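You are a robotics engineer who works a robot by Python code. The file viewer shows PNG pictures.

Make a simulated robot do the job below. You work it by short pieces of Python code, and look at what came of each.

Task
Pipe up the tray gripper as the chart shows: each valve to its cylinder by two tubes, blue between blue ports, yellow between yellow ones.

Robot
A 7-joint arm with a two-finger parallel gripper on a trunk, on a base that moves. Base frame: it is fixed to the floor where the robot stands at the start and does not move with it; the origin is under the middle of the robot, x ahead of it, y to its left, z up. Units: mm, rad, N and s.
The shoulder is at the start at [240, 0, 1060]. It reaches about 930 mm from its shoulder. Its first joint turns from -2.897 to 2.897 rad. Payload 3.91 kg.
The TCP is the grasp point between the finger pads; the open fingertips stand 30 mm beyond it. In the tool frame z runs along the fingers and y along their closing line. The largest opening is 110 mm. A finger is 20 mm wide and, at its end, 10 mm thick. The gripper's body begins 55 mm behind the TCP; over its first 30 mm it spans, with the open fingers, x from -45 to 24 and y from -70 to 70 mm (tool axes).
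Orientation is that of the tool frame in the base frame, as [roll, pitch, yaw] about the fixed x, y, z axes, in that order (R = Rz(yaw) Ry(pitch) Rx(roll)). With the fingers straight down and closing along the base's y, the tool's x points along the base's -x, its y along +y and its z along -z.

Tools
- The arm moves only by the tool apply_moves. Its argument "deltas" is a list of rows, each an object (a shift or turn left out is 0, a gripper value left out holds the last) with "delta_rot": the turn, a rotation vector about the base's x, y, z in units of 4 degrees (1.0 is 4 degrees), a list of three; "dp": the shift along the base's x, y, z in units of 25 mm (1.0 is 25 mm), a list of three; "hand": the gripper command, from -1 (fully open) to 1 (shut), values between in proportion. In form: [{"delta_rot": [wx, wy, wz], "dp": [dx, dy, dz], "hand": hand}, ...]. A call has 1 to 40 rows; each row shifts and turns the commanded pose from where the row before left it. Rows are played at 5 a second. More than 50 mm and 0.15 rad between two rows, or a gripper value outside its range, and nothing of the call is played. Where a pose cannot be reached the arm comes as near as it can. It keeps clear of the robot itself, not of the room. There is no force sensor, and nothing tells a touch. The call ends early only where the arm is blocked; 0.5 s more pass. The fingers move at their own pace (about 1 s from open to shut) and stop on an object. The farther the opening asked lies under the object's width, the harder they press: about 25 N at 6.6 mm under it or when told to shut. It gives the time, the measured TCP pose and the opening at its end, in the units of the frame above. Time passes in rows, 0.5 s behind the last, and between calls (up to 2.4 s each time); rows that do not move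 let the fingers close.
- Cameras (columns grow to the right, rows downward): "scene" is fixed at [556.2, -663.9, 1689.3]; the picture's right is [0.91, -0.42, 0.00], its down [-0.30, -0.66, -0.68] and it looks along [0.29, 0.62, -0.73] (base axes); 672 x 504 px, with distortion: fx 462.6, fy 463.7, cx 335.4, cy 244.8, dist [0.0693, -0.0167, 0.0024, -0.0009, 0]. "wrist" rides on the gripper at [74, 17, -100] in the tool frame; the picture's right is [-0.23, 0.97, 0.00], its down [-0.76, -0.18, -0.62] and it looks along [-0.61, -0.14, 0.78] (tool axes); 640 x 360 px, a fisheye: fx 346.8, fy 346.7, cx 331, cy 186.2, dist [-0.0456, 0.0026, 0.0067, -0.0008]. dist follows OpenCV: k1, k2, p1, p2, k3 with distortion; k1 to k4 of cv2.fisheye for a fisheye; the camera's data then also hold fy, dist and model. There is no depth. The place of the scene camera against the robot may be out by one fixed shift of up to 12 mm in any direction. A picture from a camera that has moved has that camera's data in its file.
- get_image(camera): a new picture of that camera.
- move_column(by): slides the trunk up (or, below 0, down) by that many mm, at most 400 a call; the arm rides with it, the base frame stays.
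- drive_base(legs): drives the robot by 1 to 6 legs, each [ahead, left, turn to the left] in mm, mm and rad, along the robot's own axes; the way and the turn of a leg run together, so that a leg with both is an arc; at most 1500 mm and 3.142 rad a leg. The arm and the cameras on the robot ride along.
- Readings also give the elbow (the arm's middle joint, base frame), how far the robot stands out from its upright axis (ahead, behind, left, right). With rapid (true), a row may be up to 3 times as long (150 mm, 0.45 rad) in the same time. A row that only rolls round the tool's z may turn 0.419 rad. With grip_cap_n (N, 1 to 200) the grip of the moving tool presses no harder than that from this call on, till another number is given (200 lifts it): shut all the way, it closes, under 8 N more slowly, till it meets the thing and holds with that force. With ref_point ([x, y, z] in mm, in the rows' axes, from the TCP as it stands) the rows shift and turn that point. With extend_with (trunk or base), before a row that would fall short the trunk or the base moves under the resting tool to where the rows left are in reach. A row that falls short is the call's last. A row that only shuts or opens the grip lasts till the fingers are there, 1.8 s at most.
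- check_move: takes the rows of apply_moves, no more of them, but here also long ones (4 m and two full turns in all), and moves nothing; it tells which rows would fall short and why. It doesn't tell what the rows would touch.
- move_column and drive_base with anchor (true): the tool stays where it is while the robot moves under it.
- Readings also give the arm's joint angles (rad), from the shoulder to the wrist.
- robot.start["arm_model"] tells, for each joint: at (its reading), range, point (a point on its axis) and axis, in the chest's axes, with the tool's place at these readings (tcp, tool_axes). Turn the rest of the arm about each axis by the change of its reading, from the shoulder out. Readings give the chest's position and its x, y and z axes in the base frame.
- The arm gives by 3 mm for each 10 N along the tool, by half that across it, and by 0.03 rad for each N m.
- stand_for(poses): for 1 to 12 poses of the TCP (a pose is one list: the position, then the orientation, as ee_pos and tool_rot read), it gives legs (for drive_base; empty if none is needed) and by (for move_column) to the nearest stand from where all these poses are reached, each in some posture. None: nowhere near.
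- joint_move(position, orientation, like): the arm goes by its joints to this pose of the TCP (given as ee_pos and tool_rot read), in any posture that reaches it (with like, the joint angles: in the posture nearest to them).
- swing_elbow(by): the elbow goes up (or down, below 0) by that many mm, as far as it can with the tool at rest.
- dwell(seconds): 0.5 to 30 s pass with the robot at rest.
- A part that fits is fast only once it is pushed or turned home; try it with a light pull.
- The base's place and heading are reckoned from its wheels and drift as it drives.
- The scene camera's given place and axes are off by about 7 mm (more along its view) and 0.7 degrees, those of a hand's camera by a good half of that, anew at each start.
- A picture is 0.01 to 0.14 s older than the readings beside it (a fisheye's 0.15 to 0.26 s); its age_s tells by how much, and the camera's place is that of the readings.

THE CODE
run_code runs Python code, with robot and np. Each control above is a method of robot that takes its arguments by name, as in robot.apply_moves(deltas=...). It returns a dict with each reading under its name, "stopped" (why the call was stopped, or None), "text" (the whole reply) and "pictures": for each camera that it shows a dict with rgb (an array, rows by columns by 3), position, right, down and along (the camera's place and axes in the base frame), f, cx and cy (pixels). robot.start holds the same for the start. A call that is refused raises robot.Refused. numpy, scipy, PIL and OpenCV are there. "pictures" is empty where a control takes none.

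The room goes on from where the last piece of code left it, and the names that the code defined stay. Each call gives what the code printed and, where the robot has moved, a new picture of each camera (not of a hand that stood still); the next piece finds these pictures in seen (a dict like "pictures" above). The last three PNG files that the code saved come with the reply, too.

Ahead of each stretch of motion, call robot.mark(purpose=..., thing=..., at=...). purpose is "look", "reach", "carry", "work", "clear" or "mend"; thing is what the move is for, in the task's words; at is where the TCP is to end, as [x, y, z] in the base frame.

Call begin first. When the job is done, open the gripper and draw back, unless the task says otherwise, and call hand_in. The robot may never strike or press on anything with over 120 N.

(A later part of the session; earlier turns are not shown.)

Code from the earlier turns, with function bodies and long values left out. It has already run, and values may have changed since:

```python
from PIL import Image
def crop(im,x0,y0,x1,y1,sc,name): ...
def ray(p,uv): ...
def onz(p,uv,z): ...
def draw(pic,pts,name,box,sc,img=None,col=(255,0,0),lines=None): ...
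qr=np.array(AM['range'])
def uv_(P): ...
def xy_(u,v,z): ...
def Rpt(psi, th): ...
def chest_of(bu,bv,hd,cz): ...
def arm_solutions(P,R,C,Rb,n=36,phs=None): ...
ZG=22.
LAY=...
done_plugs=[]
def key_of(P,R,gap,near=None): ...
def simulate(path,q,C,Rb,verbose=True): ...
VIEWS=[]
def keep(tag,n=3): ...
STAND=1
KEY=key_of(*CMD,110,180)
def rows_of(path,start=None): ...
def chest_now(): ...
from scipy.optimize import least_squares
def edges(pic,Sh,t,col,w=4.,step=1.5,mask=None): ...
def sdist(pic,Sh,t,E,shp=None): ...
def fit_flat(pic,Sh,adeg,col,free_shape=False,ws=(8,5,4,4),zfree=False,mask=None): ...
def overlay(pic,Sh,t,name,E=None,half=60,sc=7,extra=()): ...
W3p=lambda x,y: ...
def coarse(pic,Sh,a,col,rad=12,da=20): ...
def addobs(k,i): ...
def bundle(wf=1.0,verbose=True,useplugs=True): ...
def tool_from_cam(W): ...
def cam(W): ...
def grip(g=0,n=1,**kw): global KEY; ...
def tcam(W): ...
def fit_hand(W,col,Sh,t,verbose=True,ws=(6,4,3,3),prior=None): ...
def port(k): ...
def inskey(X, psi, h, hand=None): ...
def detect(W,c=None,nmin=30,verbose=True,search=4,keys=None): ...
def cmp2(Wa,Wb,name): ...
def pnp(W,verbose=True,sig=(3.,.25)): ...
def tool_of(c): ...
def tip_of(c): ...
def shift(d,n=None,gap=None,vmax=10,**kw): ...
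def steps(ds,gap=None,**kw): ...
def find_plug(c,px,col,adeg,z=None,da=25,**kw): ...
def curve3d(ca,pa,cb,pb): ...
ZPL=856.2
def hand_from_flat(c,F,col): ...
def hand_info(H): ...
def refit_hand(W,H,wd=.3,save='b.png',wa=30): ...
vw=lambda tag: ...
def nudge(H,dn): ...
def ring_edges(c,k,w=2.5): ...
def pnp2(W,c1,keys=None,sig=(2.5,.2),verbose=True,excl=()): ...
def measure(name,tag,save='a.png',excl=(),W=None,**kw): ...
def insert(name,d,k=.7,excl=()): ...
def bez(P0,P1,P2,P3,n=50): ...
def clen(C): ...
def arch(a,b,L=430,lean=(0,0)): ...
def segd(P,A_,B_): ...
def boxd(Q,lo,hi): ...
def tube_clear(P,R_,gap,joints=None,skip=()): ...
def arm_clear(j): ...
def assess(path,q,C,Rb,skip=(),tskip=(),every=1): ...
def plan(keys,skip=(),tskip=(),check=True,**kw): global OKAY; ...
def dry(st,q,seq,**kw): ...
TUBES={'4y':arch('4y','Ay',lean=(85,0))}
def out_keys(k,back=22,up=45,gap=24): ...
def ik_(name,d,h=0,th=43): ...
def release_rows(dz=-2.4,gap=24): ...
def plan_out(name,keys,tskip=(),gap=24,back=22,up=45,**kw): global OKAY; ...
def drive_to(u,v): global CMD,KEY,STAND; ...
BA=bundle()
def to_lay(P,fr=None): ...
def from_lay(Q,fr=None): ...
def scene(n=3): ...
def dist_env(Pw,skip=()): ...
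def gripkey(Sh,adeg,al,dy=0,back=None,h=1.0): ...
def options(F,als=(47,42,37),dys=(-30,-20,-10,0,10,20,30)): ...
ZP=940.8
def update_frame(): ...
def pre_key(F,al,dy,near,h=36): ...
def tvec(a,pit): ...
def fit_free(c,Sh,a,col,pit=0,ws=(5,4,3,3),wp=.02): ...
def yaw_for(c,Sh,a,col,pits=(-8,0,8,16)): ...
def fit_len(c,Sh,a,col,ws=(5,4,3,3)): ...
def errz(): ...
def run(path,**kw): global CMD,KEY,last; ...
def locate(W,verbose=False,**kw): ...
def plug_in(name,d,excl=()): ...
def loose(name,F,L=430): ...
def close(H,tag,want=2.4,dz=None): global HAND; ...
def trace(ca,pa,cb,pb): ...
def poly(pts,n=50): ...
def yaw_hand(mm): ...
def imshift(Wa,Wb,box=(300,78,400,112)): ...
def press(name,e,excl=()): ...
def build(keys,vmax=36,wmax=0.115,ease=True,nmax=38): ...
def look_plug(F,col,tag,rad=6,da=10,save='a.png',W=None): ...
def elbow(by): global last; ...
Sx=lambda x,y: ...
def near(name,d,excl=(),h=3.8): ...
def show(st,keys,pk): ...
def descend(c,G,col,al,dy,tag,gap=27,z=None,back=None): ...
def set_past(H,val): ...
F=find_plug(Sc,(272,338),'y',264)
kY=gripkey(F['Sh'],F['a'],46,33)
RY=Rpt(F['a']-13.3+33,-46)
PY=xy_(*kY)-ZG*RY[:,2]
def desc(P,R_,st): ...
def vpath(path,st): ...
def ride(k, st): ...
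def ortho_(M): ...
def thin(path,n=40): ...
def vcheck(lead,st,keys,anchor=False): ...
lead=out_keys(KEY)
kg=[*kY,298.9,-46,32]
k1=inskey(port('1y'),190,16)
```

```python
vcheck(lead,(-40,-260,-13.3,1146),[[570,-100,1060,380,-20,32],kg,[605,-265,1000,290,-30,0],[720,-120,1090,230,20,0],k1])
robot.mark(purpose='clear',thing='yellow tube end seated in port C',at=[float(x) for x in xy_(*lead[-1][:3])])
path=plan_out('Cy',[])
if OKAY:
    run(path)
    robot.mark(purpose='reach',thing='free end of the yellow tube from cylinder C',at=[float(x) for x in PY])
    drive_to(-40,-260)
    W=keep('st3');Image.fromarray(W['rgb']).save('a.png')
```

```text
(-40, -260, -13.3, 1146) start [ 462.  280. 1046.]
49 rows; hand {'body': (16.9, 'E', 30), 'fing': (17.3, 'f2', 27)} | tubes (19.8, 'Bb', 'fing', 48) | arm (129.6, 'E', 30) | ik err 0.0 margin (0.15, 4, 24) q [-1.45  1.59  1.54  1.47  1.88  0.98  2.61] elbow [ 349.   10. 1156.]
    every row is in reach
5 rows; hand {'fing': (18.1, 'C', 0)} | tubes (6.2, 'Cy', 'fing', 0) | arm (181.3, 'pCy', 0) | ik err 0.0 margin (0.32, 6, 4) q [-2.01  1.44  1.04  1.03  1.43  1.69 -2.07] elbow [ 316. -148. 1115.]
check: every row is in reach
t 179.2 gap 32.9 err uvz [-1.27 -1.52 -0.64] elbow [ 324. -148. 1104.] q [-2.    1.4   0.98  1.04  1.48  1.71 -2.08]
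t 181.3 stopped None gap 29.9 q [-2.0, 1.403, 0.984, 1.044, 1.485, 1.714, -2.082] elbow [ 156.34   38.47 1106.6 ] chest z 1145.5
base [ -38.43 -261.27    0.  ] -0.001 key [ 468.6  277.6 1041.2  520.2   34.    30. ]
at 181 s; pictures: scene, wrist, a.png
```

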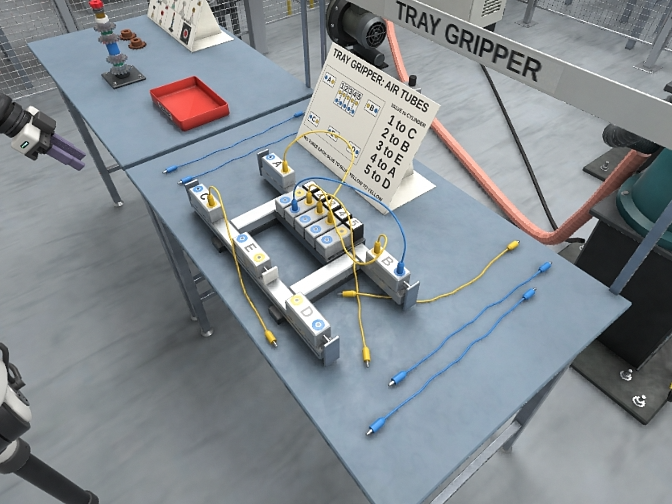

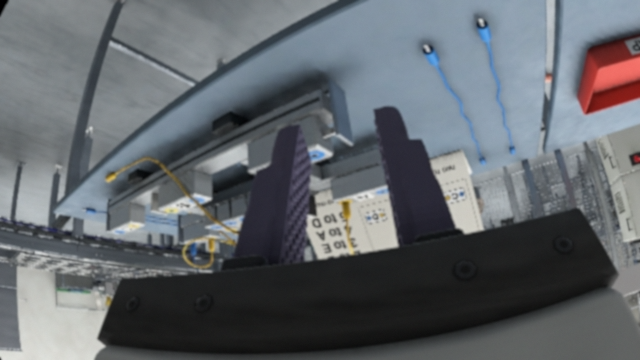

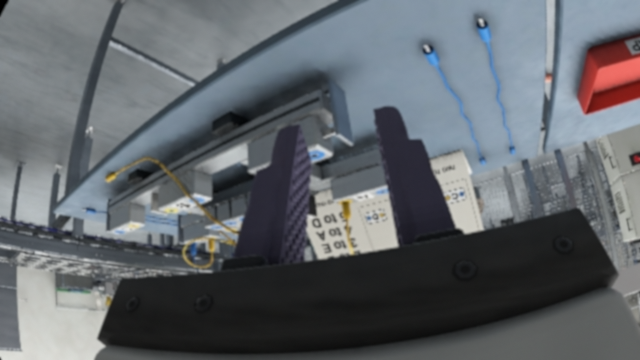

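```python
Sc=scene();c=cam(W)
FB4a=find_plug(Sc,(187,180),'b',177);FB5a=find_plug(Sc,(170,169),'b',177)
F=find_plug(Sc,(272,338),'y',264)
for G_ in (FB4a,FB5a):
    Sh,a=coarse(c,G_['Sh'],G_['a'],'b',rad=12,da=10);G2=fit_flat(c,Sh,a,'b',ws=(4,3));print('wrist',uv_(G2['Sh']),G2['a']-13.3,G2['rms'])
try:
    c2=locate(W);print(W.get('obs'))
except Exception as e: print(e)
draw(c,[port(n) for n in LAY if n in ('Ab','Ay','Cb','Cy','Eb','Ey','Db','Dy')]+[F['Sh']],'a.png',(80,80,420,260),3.5)
crop(Sc['rgb'],150,90,330,210,6,'b.png')
```

```text
plug shoulder [678.79 308.11 856.2 ] a 181.0 rms 0.10 20
plug shoulder [666.32 380.52 856.2 ] a 178.3 rms 0.08 20
plug shoulder [ 598.17 -284.06  856.2 ] a 265.9 rms 0.14 26
wrist [677.61 305.31 856.2 ] 179.94209287481036 0.12690782655130306
wrist [666.01 376.13 856.2 ] 180.68844221476468 0.13321128691416106
no rings
{}
at 181 s; pictures: a.png, b.png
```

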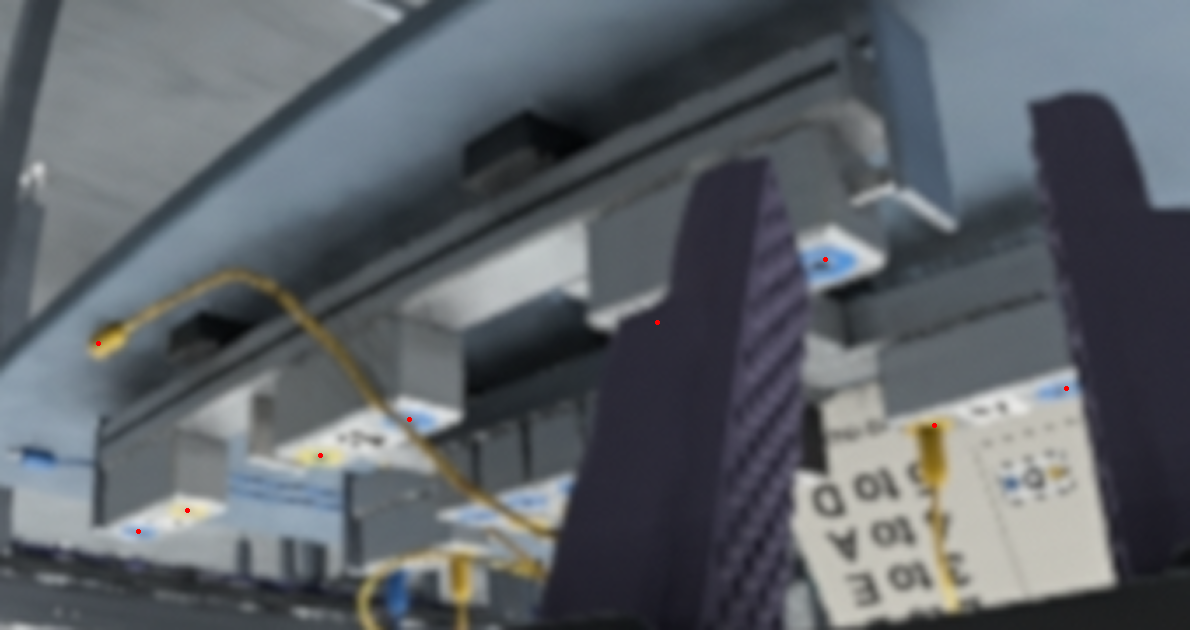

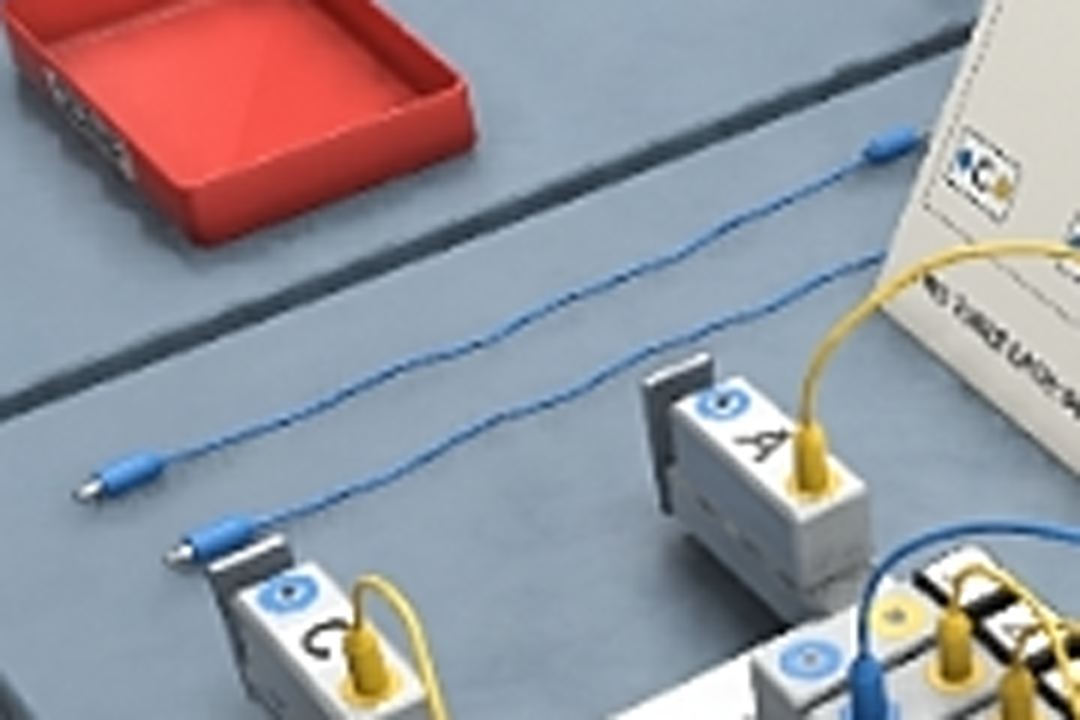

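```python
LB4a=to_lay(FB4a['Sh'])[0];LB5a=to_lay(FB5a['Sh'])[0]
GP=(46,33);k=pre_key(F,*GP,300)
robot.mark(purpose='reach',thing='free end of the yellow tube from cylinder C',at=[float(x) for x in PY])
path=plan([[560,-60,1050,400,-12,32],[588,-245,965,312,-42,33],k[:5]+[34]])
if OKAY:
    run(path);W,c,G=look_plug(F,'y','pre_Y1b',rad=9)
    c2=locate(W);print(W['obs'].keys())
```

```text
38 rows; hand {'body': (14.7, 'E', 37), 'fing': (17.4, 'f2', 37)} | tubes (31.6, 'Cy', 'fing', 37) | arm (120.9, 'E', 37) | ik err 0.0 margin (0.14, 4, 30) q [-1.93  1.16  1.63  2.21  1.48  1.09  0.64] elbow [ 190.   17. 1000.]
check: every row is in reach
t 189.5 gap 33.4 err uvz [-1.38  0.18  0.77] elbow [189.  13. 995.] q [-1.93  1.14  1.62  2.21  1.5   1.12  0.64]
plug shoulder [ 600.3  -287.98  858.48] a 266.8 rms 0.07 z by length 857.3 by size 859.1 98
hand key [ 598.7  -266.52  900.84  298.8   -46.1    34.  ] cmd [ 598.   -264.95  899.45  298.9   -46.     34.  ]
dict_keys(['Dy'])
at 190 s; pictures: scene, wrist, a.png
```

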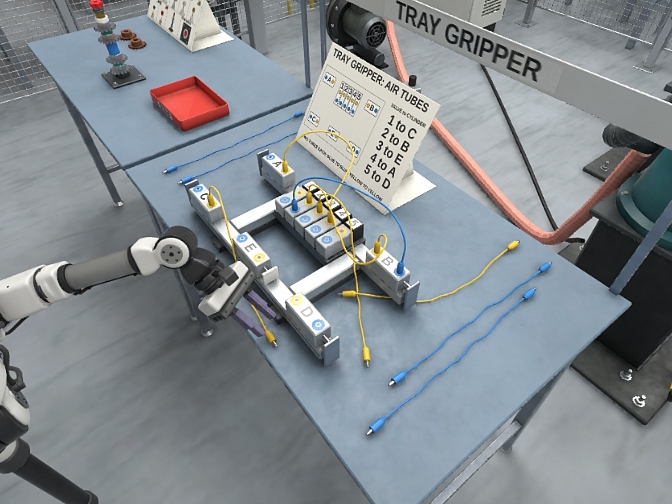

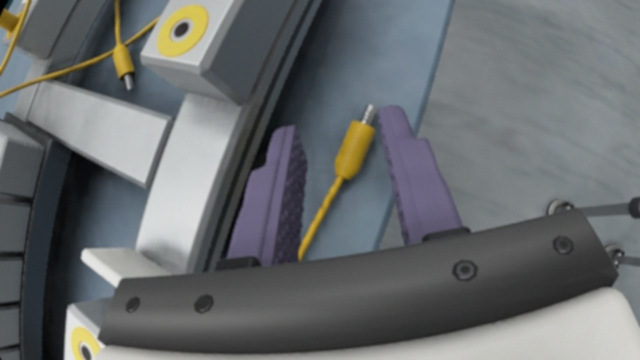

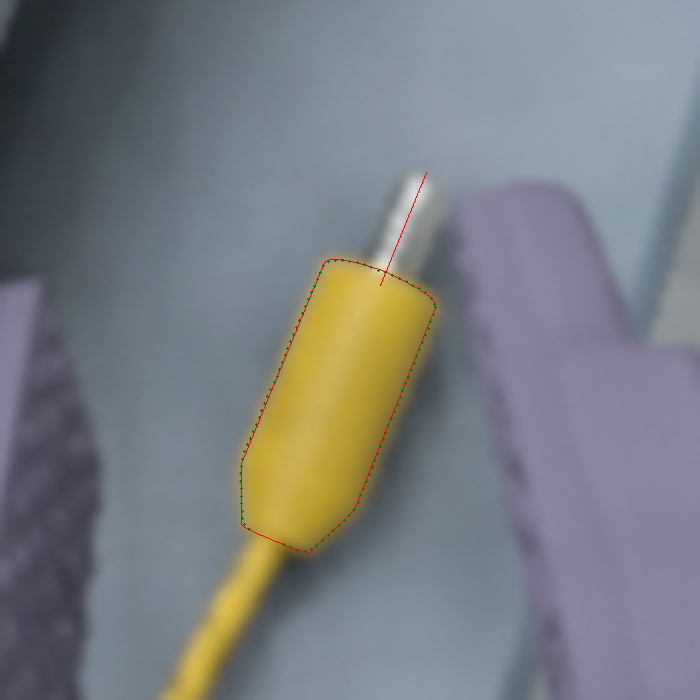

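```python
print('Dy seen at',uv_(onz(c,W['obs']['Dy'],ZP)),'model',uv_(port('Dy')))
W,c,G,H=descend(c,G,'y',46,32.5,'low_Y1b',gap=33,back=14.3)
```

```text
Dy seen at [ 667.57 -286.9   940.8 ] model [ 663.81 -283.55  940.8 ]
5 rows; hand {'body': (7.6, 'E', 3), 'conn': (34.7, 'table', 4), 'fing': (0.8, 'table', 4)} | tubes (10.2, 'Cy', 'fing', 4) | arm (96.7, 'E', 4) | ik err 0.0 margin (0.36, 4, 0) q [-1.93  1.1   1.71  2.18  1.57  1.06  0.67] elbow [190.   6. 980.]
t 190.9 gap 33.4 err uvz [ 0.6  -1.15 -0.45] elbow [191.   2. 978.] q [-1.93  1.1   1.71  2.18  1.57  1.07  0.67]
plug shoulder [ 599.39 -287.66  855.54] a 267.6 rms 0.07 z by length 855.5 by size 855.5 120
hand key [ 600.6  -276.09  863.09  299.05  -46.05   33.  ] cmd [ 601.66 -274.44  863.26  299.27  -46.     33.  ]
Sh [ 2.91 -0.   35.89] alpha 46.05 | far corner: 13.2 behind, 5.2 past axis | near corner -0.7 behind
at 191 s; pictures: scene, wrist, a.png
```

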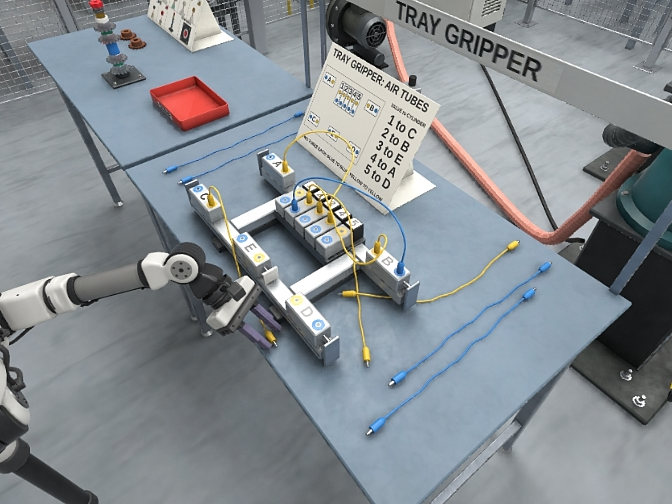

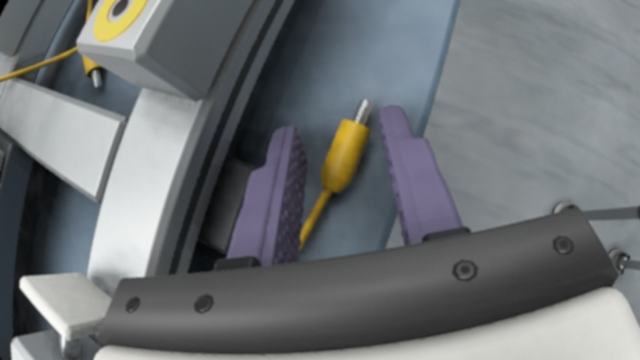

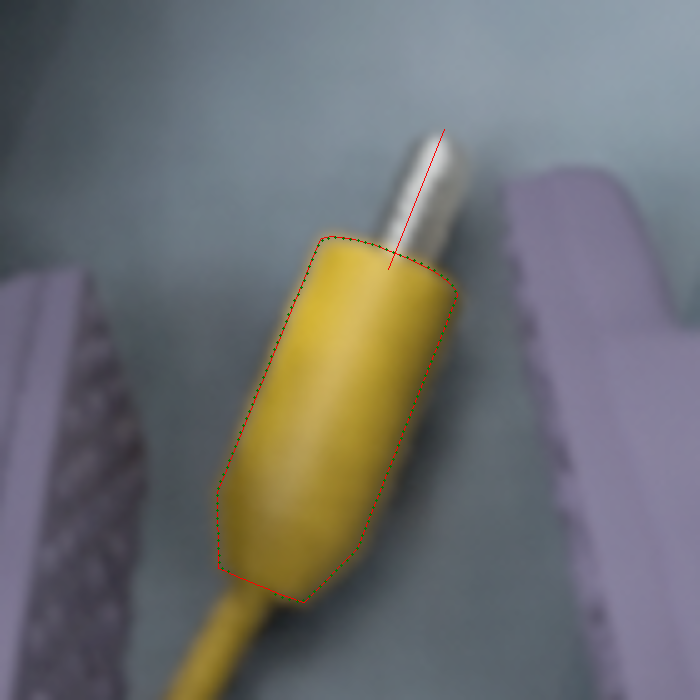

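```python
grip(0);W=keep('held_Y1b')
for sl in (2,4,6):
    H2=dict(H);H2['Sh']=H['Sh']+sl*H['t'];nudge(H2,.9)
    Sh,t=refit_hand(W,H2,save='b.png' if sl==4 else None);print(sl,Sh,t);hand_info(dict(H2,Sh=Sh,t=t))
```

```text
t 191.9 stopped None gap 12.9 q [-1.936, 1.094, 1.71, 2.187, 1.578, 1.065, 0.66] elbow [188.59   3.61 977.3 ] chest z 1147.4
slide 2.19 lateral -0.40 toward camera 0.21 yaw 0.1 tilt -0.0 rms 0.09 n 118
2 [ 6.62 -0.38 38.14] [0.69 0.   0.72]
Sh [ 6.62 -0.38 38.14] alpha 46.05 | far corner: 17.4 behind, 6.3 past axis | near corner 3.5 behind
slide 0.36 lateral -0.45 toward camera -0.17 yaw 0.1 tilt 0.0 rms 0.10 n 118
4 [ 6.46 -0.42 38.53] [0.69 0.   0.72]
Sh [ 6.46 -0.42 38.53] alpha 46.05 | far corner: 17.6 behind, 5.9 past axis | near corner 3.7 behind
slide -1.41 lateral -0.54 toward camera -0.78 yaw 0.1 tilt -0.0 rms 0.10 n 117
6 [ 6.19 -0.5  39.11] [0.69 0.   0.72]
Sh [ 6.19 -0.5  39.11] alpha 46.05 | far corner: 17.8 behind, 5.3 past axis | near corner 3.9 behind
at 192 s; pictures: scene, wrist, b.png
```

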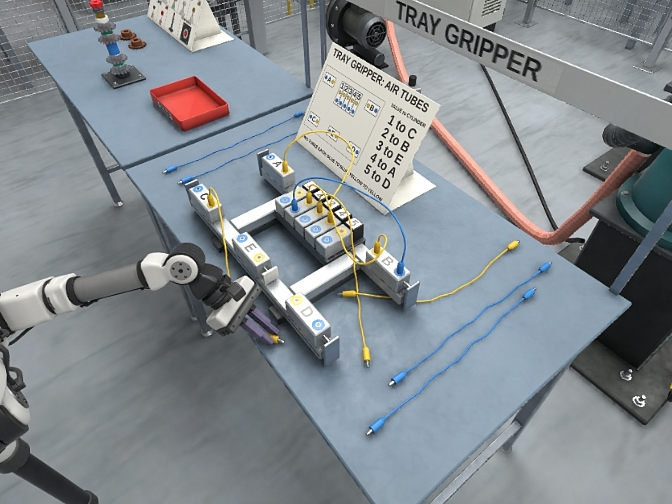

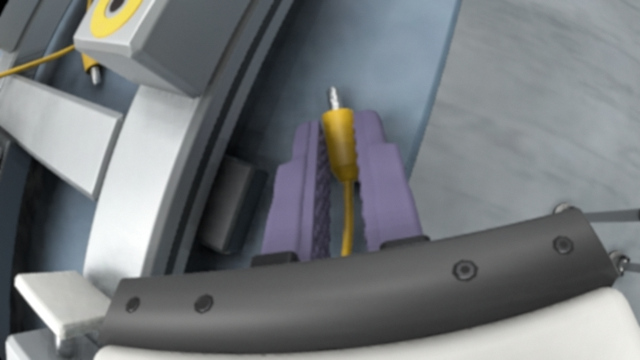

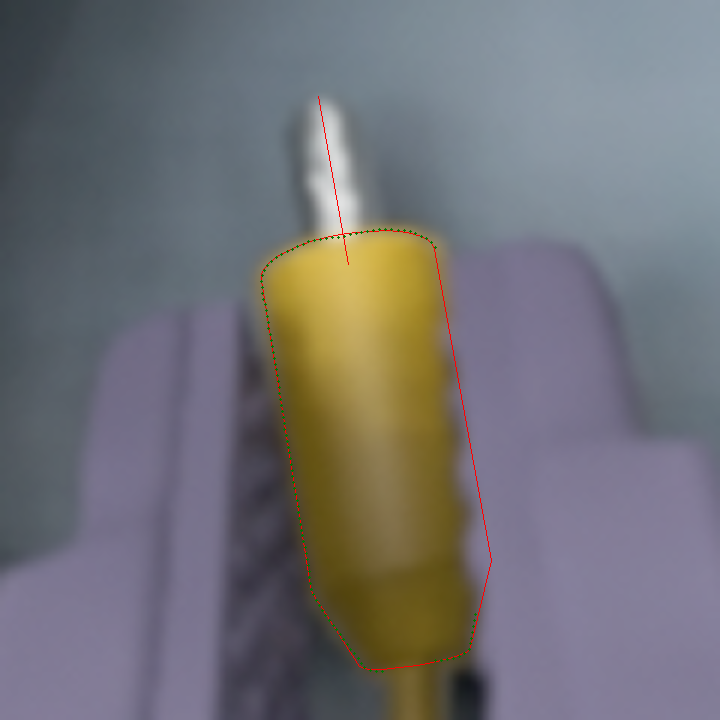

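```python
H2=dict(H);H2['Sh']=np.array([6.6,-.2,38.2]);H2['t']=t;H2['W']=W;HAND=H2;set_past(HAND,6.9);hand_info(HAND)
BA['fr'][STAND][:2]+=[3,-3]
k=inskey(port('1y'),190,16);print(np.round(k,1))
robot.mark(purpose='carry',thing='yellow tube from cylinder C to valve 1 yellow port',at=[float(x) for x in xy_(*k[:3])])
path=plan([[598,-270,925,299,-44,0],[612,-235,1020,285,-28,0],[715,-110,1075,232,15,0],[825,-35,1030,194,42,0],k],tskip=('Cy',))
if OKAY:
    run(path);W,c,d=measure('1y','pre_1y')
```

```text
Sh [ 6.9  -0.14 37.59] alpha 46.05 | far corner: 17.2 behind, 6.9 past axis | near corner 3.3 behind
[851.8 -24.4 986.8 190.   44.    0. ]
26 rows; hand {'body': (10.0, 'E', 0), 'fing': (16.8, 'table', 0)} | tubes (15.8, 'Bb', 'fing', 24) | arm (109.7, 'E', 0) | ik err 0.0 margin (0.29, 6, 12) q [-1.49  1.58  1.57  1.54  1.97  0.9   2.54] elbow [ 341.   16. 1149.]
check: every row is in reach
t 197.5 gap 12.9 err uvz [1.04 1.22 0.45] elbow [ 344.   13. 1142.] q [-1.48  1.57  1.55  1.54  1.98  0.92  2.54]
pnp2 {'Ab': 53, '1b': 28, '1y': 64, '3b': 64, '4b': 64, '5b': 26, '5y': 64} shift [ 1.86 -0.29 -1.47] rot [-0.07  0.07 -0.03] bias [0.05 0.05] med 0.07 sd [0.08 0.1  0.06]
tip - port [ 1.97 -0.6  15.56] (away from camera 1.84, sideways -0.93) axis deg [-0.24  0.2 ]
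at 198 s; pictures: scene, wrist, a.png
```

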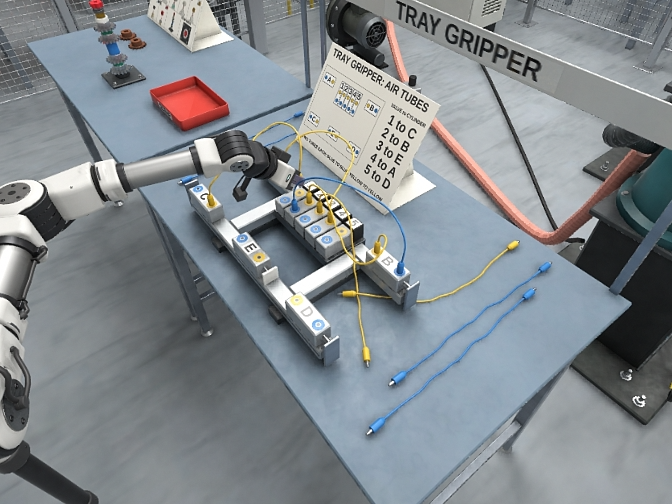

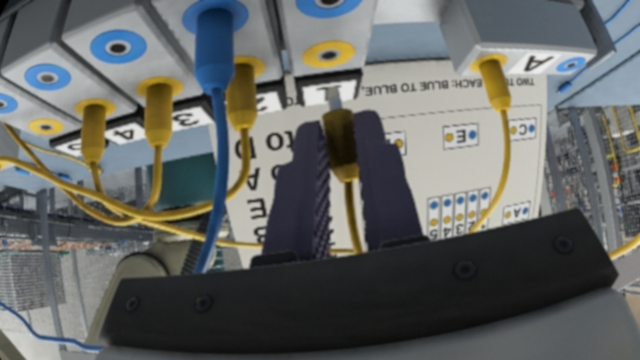

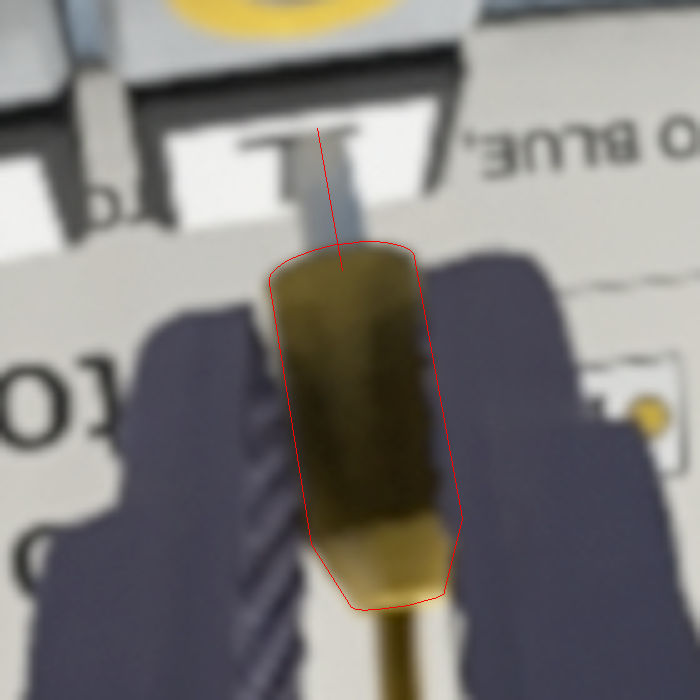

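```python
e=plug_in('1y',d)
```

```text
t 198.7 gap 12.9 err uvz [-0.72  1.45  0.72] elbow [ 342.   17. 1141.] q [-1.49  1.55  1.57  1.54  2.    0.91  2.53]
pnp2 {'Ab': 54, '1b': 55, '1y': 64, '3b': 64, '4b': 64, '5b': 25, '5y': 64} shift [ 1.88 -1.34  1.35] rot [ 0.06  0.18 -0.06] bias [0.08 0.04] med 0.08 sd [0.07 0.09 0.05]
tip - port [ 0.68 -0.59  4.97] (away from camera 0.57, sideways -0.70) axis deg [-0.24  0.18]
t 199.8 gap 12.9 err uvz [-0.09  0.38  2.99] elbow [ 340.   15. 1135.] q [-1.49  1.54  1.58  1.54  2.01  0.9   2.53]
pnp2 {'Ab': 47, '1b': 64, '1y': 59, '3b': 64, '4b': 64, '5b': 23, '5y': 64} shift [ 1.29 -2.28 -0.51] rot [-0.    0.04  0.  ] bias [0.09 0.1 ] med 0.09 sd [0.07 0.09 0.05]
tip - port [-0.2   0.34 -4.2 ] (away from camera -0.13, sideways 0.36) axis deg [-0.25  0.2 ]
t 201.0 gap 12.9 err uvz [-1.16 -1.11  9.99] elbow [ 340.   16. 1128.] q [-1.5   1.52  1.59  1.55  2.04  0.87  2.53]
pnp2 {'Ab': 48, '1b': 62, '1y': 46, '3b': 64, '4b': 64, '5b': 23, '5y': 64} shift [ 1.82 -1.08 -0.98] rot [ 0.03 -0.07 -0.2 ] bias [0.1  0.08] med 0.09 sd [0.08 0.1  0.06]
tip - port [ -0.23   0.29 -13.94] (away from camera -0.18, sideways 0.33) axis deg [0.35 0.39]
t 201.8 gap 12.9 err uvz [ 0.01  0.36 -3.4 ] elbow [ 342.   18. 1132.] q [-1.49  1.53  1.59  1.54  2.01  0.89  2.53]
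pnp2 {'Ab': 49, '1b': 53, '1y': 46, '3b': 64, '4b': 64, '5b': 22, '5y': 64} shift [ 2.12 -0.71 -1.66] rot [-0.4   0.09  0.23] bias [0.09 0.08] med 0.11 sd [0.08 0.1  0.06]
tip - port [ -0.23   0.17 -13.93] (away from camera -0.19, sideways 0.21) axis deg [-0.21  0.36]
CAME UP [-0.04  0.45] 0.977 pull err -3.4
at 202 s; pictures: scene, wrist, a.png, b.png
```

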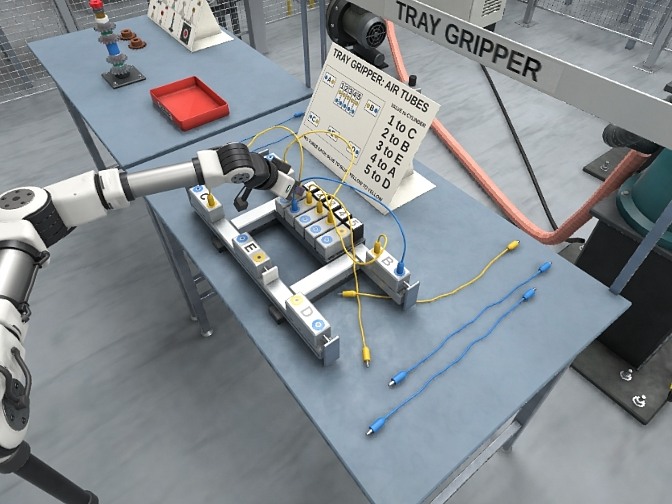

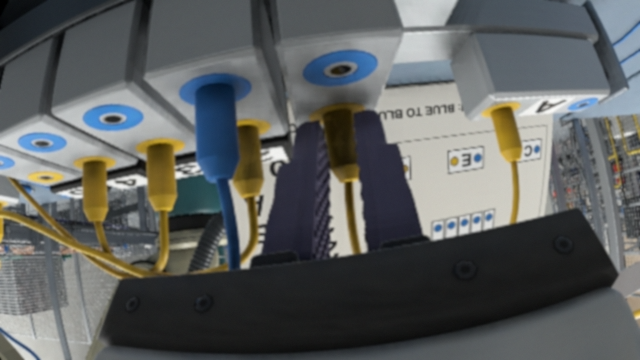

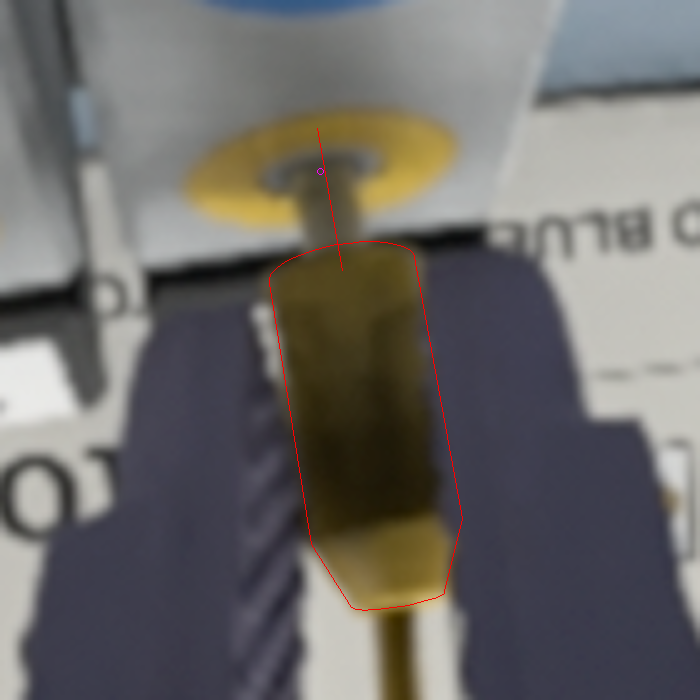

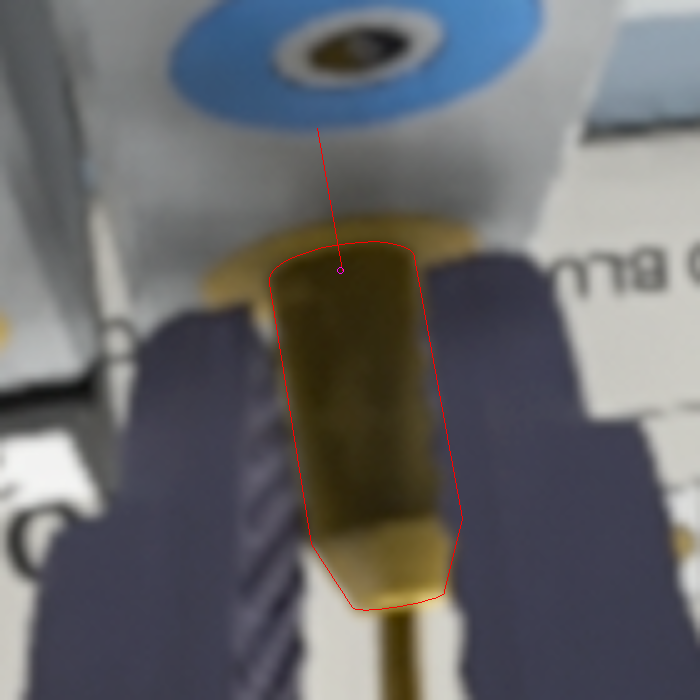

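```python
print([w['tag'] for w in VIEWS[-5:]])
cmp2(VIEWS[-2],VIEWS[-1],'a.png')
```

```text
['pre_1y', 'near_1y', 'in_1y', 'home_1y', 'pull_1y']
at 202 s; pictures: a.png
```

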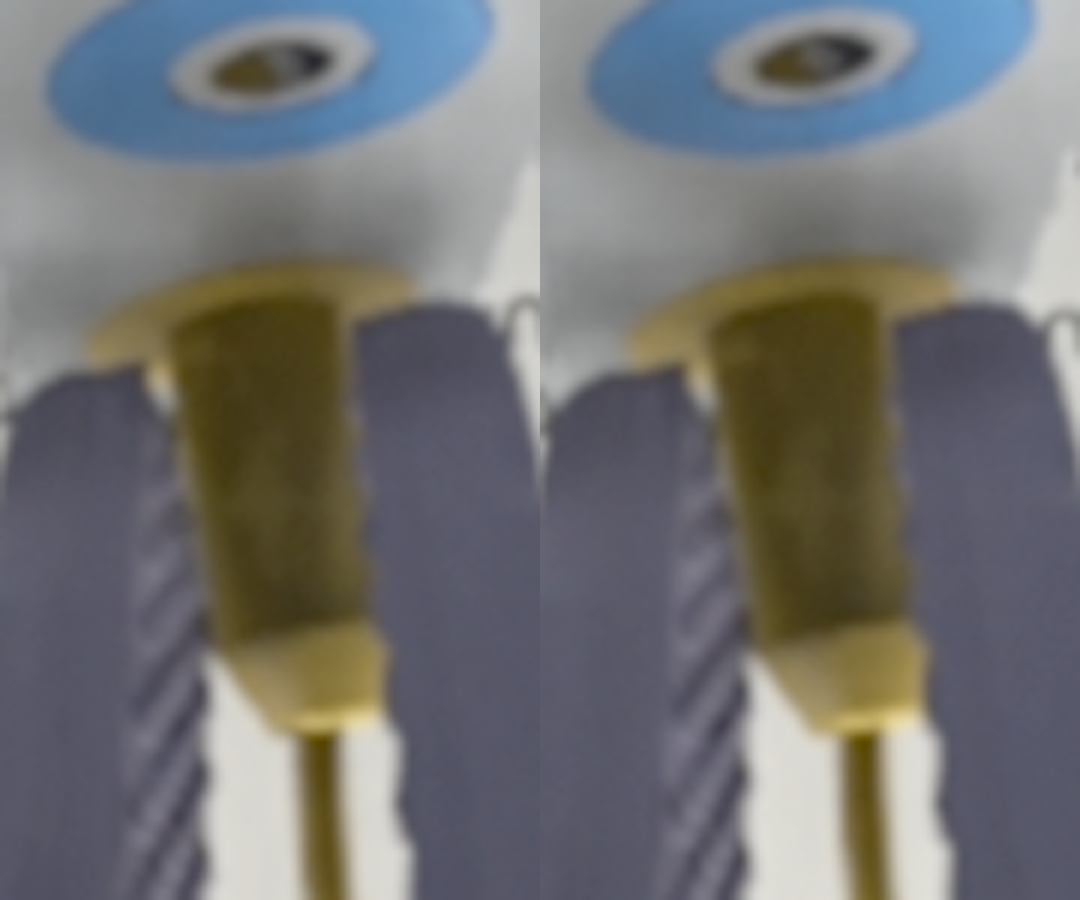

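```python
done_plugs.append('1y');update_frame()
Sc=scene()
for z in (1060,1100,1140): print(z,uv_(onz(Sc,(275,126),z)),uv_(onz(Sc,(245,145),z)))
TUBES['Cy']=poly([(668,69,971),(680,80,1030),(730,85,1100),(800,70,1125),(860,20,1090),(866,-20,1030),(857,-27,971)])
def Fof(L,a): return dict(Sh=from_lay(L),a=a+13.3)
FB5=Fof(LB5a,179.5);print(uv_(FB5['Sh']))
wp=[[720,-55,1095,215,25,32],[590,0,1130,300,5,32],[520,150,1100,400,-5,32]]
path=plan_out('1y',wp)
for st in [(120,-40,-13.3,1146),(150,0,-13.3,1146)]:
    kp=pre_key(FB5,46,0,537);kg=[*gripkey(FB5['Sh'],FB5['a'],46,0),539.5,-46,27]
    q=simulate(path,np.array(last['joint angles']),*chest_now(),False)[0][-1]
    dry(st,q,[('pick',[ride(wp[-1],st),[680,380,980,510,-35,32],kg]),('Ab',[kg,[720,340,1020,520,-15,0],inskey(port('Ab'),480,16)])])
```

```text
frame [-2.25  5.03 -0.36] 5
1060 [ 877.98   96.8  1060.  ] [ 780.53   74.   1060.  ]
1100 [ 847.12   42.06 1100.  ] [ 755.84   20.7  1100.  ]
1140 [ 816.25  -12.69 1140.  ] [ 731.15  -32.59 1140.  ]
[668.06 378.81 856.2 ]
38 rows; hand {'fing': (8.1, 'p2b', 0)} | tubes (6.6, 'Cy', 'fing', 0) | arm (141.2, 'E', 0) | ik err 0.0 margin (0.21, 2, 19) q [-1.99  1.9   1.45  1.49  1.29  1.64 -0.47] elbow [ 166.   26. 1264.]
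check: every row is in reach
--- stand (120, -40, -13.3, 1146)
pick: 24 rows; hand {'conn': (34.9, 'table', 23), 'fing': (1.0, 'table', 23)} | tubes (139.8, 'Cy', 'fore', 23) | arm (119.2, 'C', 23) | ik err 0.0 margin (0.03, 6, 23) q [-1.33  1.56  2.06  0.75  1.52  1.98 -2.71] elbow [ 543.  211. 1127.]
Ab: 19 rows; hand {'fing': (15.9, 'table', 0)} | tubes (62.1, '4y', 'fing', 18) | arm (136.5, 'C', 0) | ik err 0.0 margin (0.05, 6, 0) q [-1.65  1.44  1.41  1.44  1.05  1.32 -2.06] elbow [ 440.  254. 1105.]
--- stand (150, 0, -13.3, 1146)
pick: 24 rows; hand {'conn': (34.9, 'table', 23), 'fing': (1.0, 'table', 23)} | tubes (169.4, 'Cy', 'wrist', 16) | arm (121.5, 'table', 23) | ik err 0.0 margin (0.07, 7, 23) q [-1.47  1.66  2.1   1.12  1.41  1.93 -2.93] elbow [ 528.  275. 1159.]
Ab: 19 rows; hand {'fing': (15.9, 'table', 0)} | tubes (62.1, '4y', 'fing', 18) | arm (142.3, 'table', 0) | ik err 0.0 margin (0.07, 7, 0) q [-1.74  1.45  1.44  1.66  1.07  1.24 -2.17] elbow [ 439.  300. 1106.]
at 202 s; pictures: scene, wrist
```

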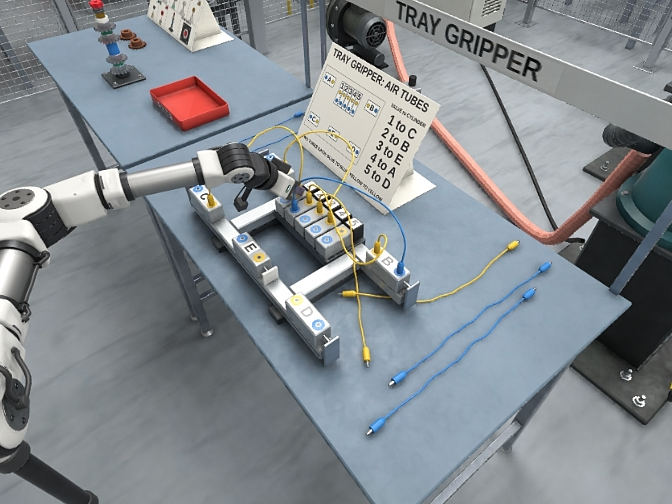

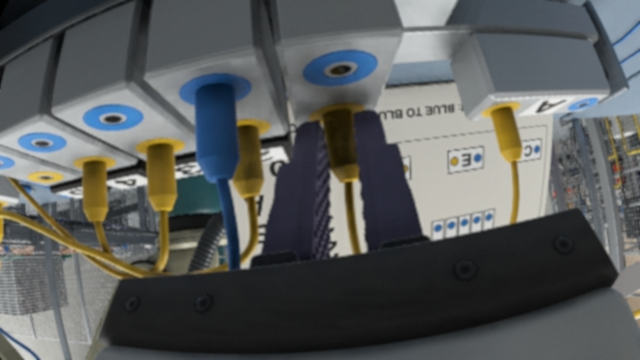

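```python
robot.mark(purpose='clear',thing='yellow tube end seated in valve 1',at=[float(x) for x in xy_(*wp[-1][:3])])
run(path);W=keep('after1y');Sc=scene();crop(Sc['rgb'],150,80,450,320,3.6,'a.png')
```

```text
t 210.7 gap 32.1 err uvz [ 1.03 -0.   -0.52] elbow [ 167.   22. 1268.] q [-2.    1.9   1.45  1.49  1.29  1.63 -0.47]
at 211 s; pictures: scene, wrist, a.png
```

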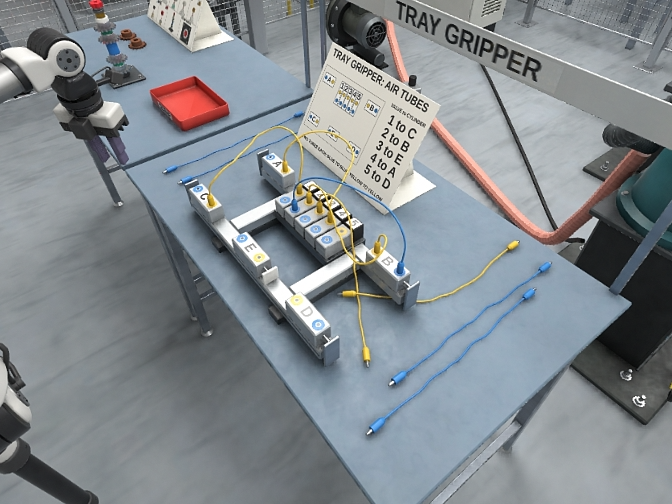

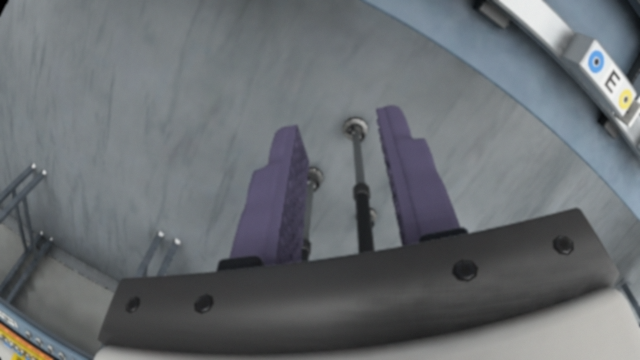

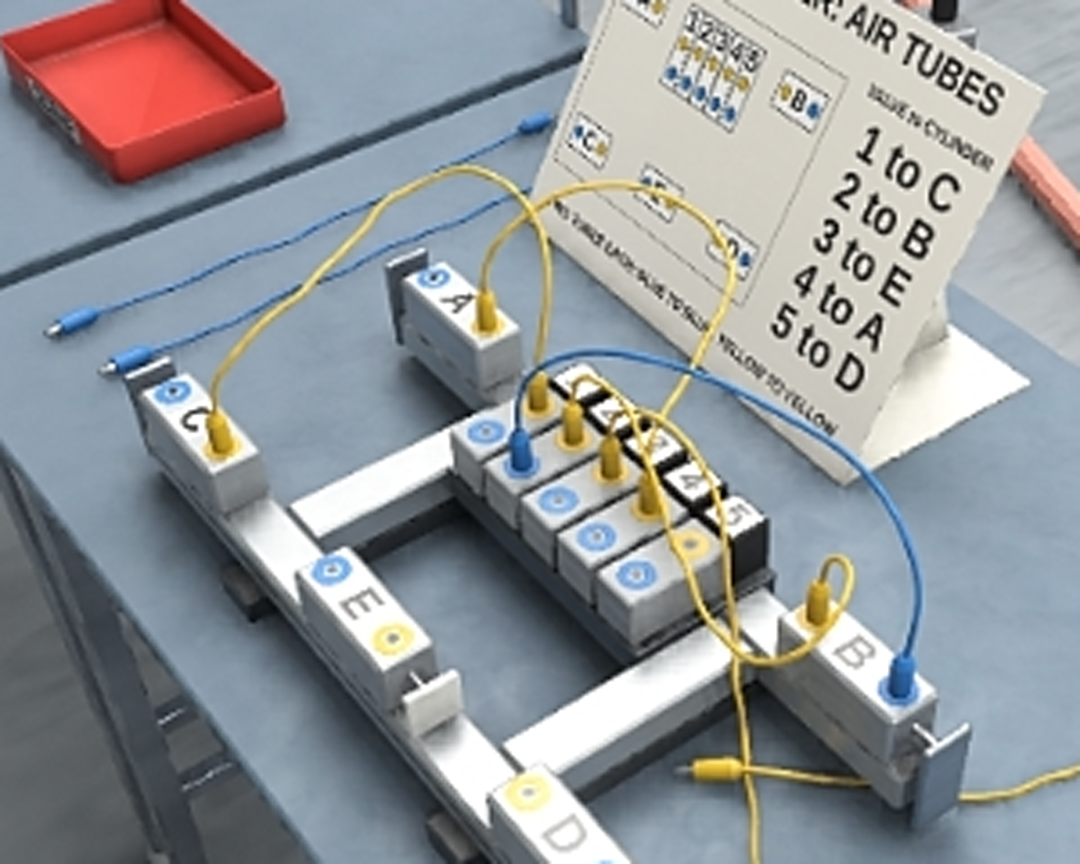

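```python
def fitarch(pxs,A_,B_,L=400):
    # depths along the scene rays: smooth curve of given length, upright at both ends
    D=np.array([ray(Sc,p) for p in pxs]);o=Sc['position'];A_=np.array(A_,float);B_=np.array(B_,float)
    z0=np.array([np.linalg.norm(A_+(B_-A_)*f+[0,0,90*np.sin(np.pi*f)]-o) for f in np.linspace(0,1,len(D)+2)[1:-1]])
    def P_(x): return np.vstack([A_-[0,0,20],A_,o+D*x[:,None],B_,B_-[0,0,20]])
    def rs(x):
        P=P_(x);d=np.diff(P,axis=0);l=np.linalg.norm(d,axis=1);t=d/l[:,None];k=np.diff(t,axis=0)/np.sqrt((l[1:]+l[:-1])/2)[:,None]
        return np.r_[k.ravel()*30,(l[1:-1].sum()-L)/3]
    x=least_squares(rs,z0).x;return np.array([uv_(p) for p in P_(x)[1:-1]])
px=[(150+x/3.6,80+y/3.6) for x,y in [(220,380),(255,325),(300,295),(340,250),(385,200),(440,175),(480,172),(520,195),(545,250),(546,320)]]
for L in (380,400,430):
    Pq=fitarch(px,port('Cy')+[0,0,30],port('1y')+[0,0,30],L);print(L,np.round(Pq).astype(int).tolist())
TUBES['Cy']=poly(fitarch(px,port('Cy')+[0,0,30],port('1y')+[0,0,30],410))
FB4=Fof(LB4a,180.5)
def gk(Fx,al,dy,ps0): 
    ps=Fx['a']-13.3+dy;ps+=360*np.round((ps0-ps)/360);return [*gripkey(Fx['Sh'],Fx['a'],al,dy),ps,-al,27]
def FF(u,v,a): return dict(Sh=xy_(u,v,ZPL),a=a+13.3)
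for st in [(135,-15,-13.3,1146),(170,-40,-13.3,1146)]:
    kg=gk(FB5,44,-6,537);kA=inskey(port('Ab'),480,16);kb=gk(FF(1000,340,10),44,0,360);k4=inskey(port('4b'),200,16)
    k4a=gk(FB4,44,-6,537);kC=inskey(port('Cb'),480,16);kc=gk(FF(950,300,10),44,0,360);k1=inskey(port('1b'),200,16)
    dry(st,np.array(last['joint angles']),[('B5a',[ride(KEY,st),[680,380,980,510,-35,32],kg]),('Ab',[kg,[720,340,1020,520,-15,0],kA]),
      ('B5b',[kA,[900,280,1050,430,0,30],kb]),('4b',[kb,[990,300,1050,350,-30,0],[980,50,1180,300,0,0],[830,-160,1150,220,30,0],k4]),
      ('B4a',[k4,[720,-190,1100,220,25,30],[600,0,1200,360,0,30],[660,300,1050,500,-30,30],k4a]),('Cb',[k4a,[560,300,950,530,-30,0],[620,200,1050,490,25,0],kC]),
      ('B4b',[kC,[700,280,1080,430,0,30],kc]),('1b',[kc,[930,250,1100,340,-25,0],[850,50,1220,280,0,0],[780,-40,1100,210,35,0],k1])])
```

```text
380 [[667, 75, 971], [679, 75, 991], [710, 76, 1020], [741, 68, 1034], [773, 66, 1055], [809, 64, 1079], [845, 52, 1089], [867, 40, 1089], [884, 21, 1074], [886, -1, 1043], [872, -18, 1003], [856, -22, 971]]
400 [[667, 75, 971], [677, 71, 994], [706, 65, 1029], [735, 53, 1045], [766, 49, 1068], [800, 46, 1092], [835, 35, 1102], [858, 24, 1100], [876, 8, 1085], [880, -10, 1051], [869, -22, 1007], [856, -22, 971]]
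430 [[667, 75, 971], [676, 67, 998], [699, 47, 1043], [724, 27, 1066], [751, 16, 1093], [782, 10, 1118], [817, 2, 1126], [841, -4, 1121], [863, -13, 1101], [873, -22, 1060], [866, -26, 1011], [856, -22, 971]]
--- stand (135, -15, -13.3, 1146)
B5a: 23 rows; hand {'fing': (1.0, 'table', 22)} | tubes (204.3, 'Cy', 'fore', 22) | arm (127.1, 'table', 22) | ik err 0.0 margin (0.1, 6, 22) q [-1.45  1.64  2.06  1.09  1.5   1.91 -2.83] elbow [ 518.  258. 1155.]
Ab: 18 rows; hand {'fing': (16.5, 'table', 0)} | tubes (62.1, '4y', 'fing', 17) | arm (148.3, 'table', 0) | ik err 0.0 margin (0.11, 6, 0) q [-1.69  1.44  1.43  1.57  1.07  1.28 -2.13] elbow [ 439.  282. 1104.]
B5b: 24 rows; hand {'fing': (1.0, 'table', 23)} | tubes (70.0, '4y', 'fing', 0) | arm (101.3, 'C', 23) | ik err 0.0 margin (0.27, 6, 7) q [-1.59  1.4   1.67  1.33  1.89  0.68 -0.25] elbow [ 474.  269. 1080.]
4b: 35 rows; hand {'fing': (16.5, 'table', 0)} | tubes (23.1, 'By', 'fing', 34) | arm (113.3, 'C', 0) | ik err 0.0 margin (0.09, 6, 17) q [-0.99  1.88  1.68  2.41  2.13  1.61  1.08] elbow [ 639.  142. 1252.]
B4a: 45 rows; hand {'fing': (1.0, 'table', 44)} | tubes (32.0, 'By', 'fing', 0) | arm (86.5, 'A', 44) | ik err 8.2 margin (0.0, 7, 43) q [-1.41  1.73  2.15  1.29  1.3   1.84 -3.  ] elbow [ 531.  250. 1186.]
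Cb: 20 rows; hand {'fing': (8.4, 'table', 0)} | tubes (59.2, 'Cy', 'fing', 19) | arm (94.4, 'A', 0) | ik err 11.9 margin (0.0, 7, 0) q [-2.29  1.44  1.48  2.1   0.98  1.31 -2.08] elbow [ 228.  262. 1102.]
B4b: 24 rows; hand {'body': (25.3, 'A', 22), 'fing': (1.0, 'table', 23)} | tubes (69.2, 'Cy', 'fing', 0) | arm (79.1, 'C', 23) | ik err 0.0 margin (0.27, 6, 8) q [-1.75  1.37  1.69  1.62  2.08  0.75 -0.45] elbow [ 421.  280. 1071.]
1b: 34 rows; hand {'body': (27.5, 'A', 0), 'fing': (16.9, 'table', 0)} | tubes (7.2, 'Cy', 'body', 33) | arm (94.1, 'C', 0) | ik err 0.0 margin (0.07, 4, 33) q [-1.45  1.78  1.63  2.5   2.26  1.46  1.4 ] elbow [ 521.  249. 1218.]
--- stand (170, -40, -13.3, 1146)
B5a: 23 rows; hand {'fing': (1.0, 'table', 22)} | tubes (197.0, 'Cy', 'fore', 22) | arm (127.1, 'table', 22) | ik err 0.0 margin (0.11, 6, 22) q [-1.54  1.65  2.05  1.14  1.55  1.9  -2.79] elbow [ 523.  246. 1157.]
Ab: 18 rows; hand {'fing': (16.5, 'table', 0)} | tubes (62.1, '4y', 'fing', 17) | arm (148.3, 'table', 0) | ik err 0.0 margin (0.12, 6, 0) q [-1.79  1.43  1.42  1.61  1.05  1.32 -2.09] elbow [ 440.  262. 1101.]
B5b: 24 rows; hand {'fing': (1.0, 'table', 23)} | tubes (70.0, '4y', 'fing', 0) | arm (94.0, 'C', 23) | ik err 0.0 margin (0.27, 6, 7) q [-1.69  1.38  1.65  1.37  1.86  0.69 -0.17] elbow [ 476.  252. 1074.]
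4b: 35 rows; hand {'fing': (16.5, 'table', 0)} | tubes (23.1, 'By', 'fing', 34) | arm (105.6, 'C', 0) | ik err 0.0 margin (0.03, 4, 34) q [-1.09  1.89  1.66  2.54  2.14  1.63  1.05] elbow [ 651.  142. 1256.]
B4a: 45 rows; hand {'fing': (1.0, 'table', 44)} | tubes (32.0, 'By', 'fing', 0) | arm (86.5, 'A', 44) | ik err 1.4 margin (0.0, 7, 44) q [-1.52  1.72  2.09  1.35  1.39  1.86 -3.  ] elbow [ 529.  242. 1180.]
Cb: 20 rows; hand {'fing': (8.4, 'table', 0)} | tubes (59.2, 'Cy', 'fing', 19) | arm (94.4, 'A', 0) | ik err 7.1 margin (0.0, 7, 0) q [-2.38  1.42  1.47  2.08  0.96  1.4  -2.  ] elbow [ 234.  223. 1095.]
B4b: 24 rows; hand {'body': (25.3, 'A', 22), 'fing': (1.0, 'table', 23)} | tubes (69.2, 'Cy', 'fing', 0) | arm (73.7, 'C', 23) | ik err 0.0 margin (0.25, 6, 7) q [-1.85  1.35  1.67  1.66  2.04  0.75 -0.34] elbow [ 420.  257. 1062.]
1b: 34 rows; hand {'body': (27.5, 'A', 0), 'fing': (16.9, 'table', 0)} | tubes (7.2, 'Cy', 'body', 33) | arm (89.0, 'C', 0) | ik err 26.7 margin (0.0, 4, 30) q [-1.6   1.75  1.61  2.57  2.28  1.45  1.44] elbow [ 508.  245. 1211.]
at 211 s; pictures: none, as the robot has not moved
```

```python
robot.mark(purpose='reach',thing='front end of the outer left blue tube',at=[float(x) for x in FB5['Sh']])
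drive_to(140,-35)
FB5=Fof(LB5a,179.5);GP=(44,-5);k=pre_key(FB5,*GP,537);print(np.round(k,1))
path=plan([[688,378,985,512,-36,32],k])
if OKAY:
    run(path);W,c,G=look_plug(FB5,'b','pre_B5a',rad=10)
```

```text
t 213.7 stopped None gap 32.1 q [-1.995, 1.902, 1.454, 1.491, 1.286, 1.627, -0.466] elbow [ 345.01  248.91 1262.5 ] chest z 1146.3
base [141.19 -29.98   0.  ] -0.006 key [ 701.2  375.6 1100.1  399.9   -5.    32. ]
[687.6 378.4 899.4 534.5 -44.   32. ]
23 rows; hand {} | tubes (204.8, 'Cy', 'fore', 22) | arm (160.8, 'C', 22) | ik err 0.0 margin (0.06, 6, 22) q [-1.48  1.69  2.04  1.07  1.49  1.95 -2.78] elbow [ 522.  242. 1173.]
check: every row is in reach
t 218.6 gap 32.1 err uvz [-0.93  0.59 -1.23] elbow [ 526.  233. 1184.] q [-1.45  1.72  2.12  1.06  1.42  1.9  -2.76]
plug shoulder [662.34 373.01 855.37] a 181.7 rms 0.06 z by length 852.0 by size 857.2 95
hand key [686.88 377.91 899.29 534.3  -44.09  32.  ] cmd [687.6  378.44 899.4  534.5  -44.    32.  ]
at 219 s; pictures: scene, wrist, a.png
```

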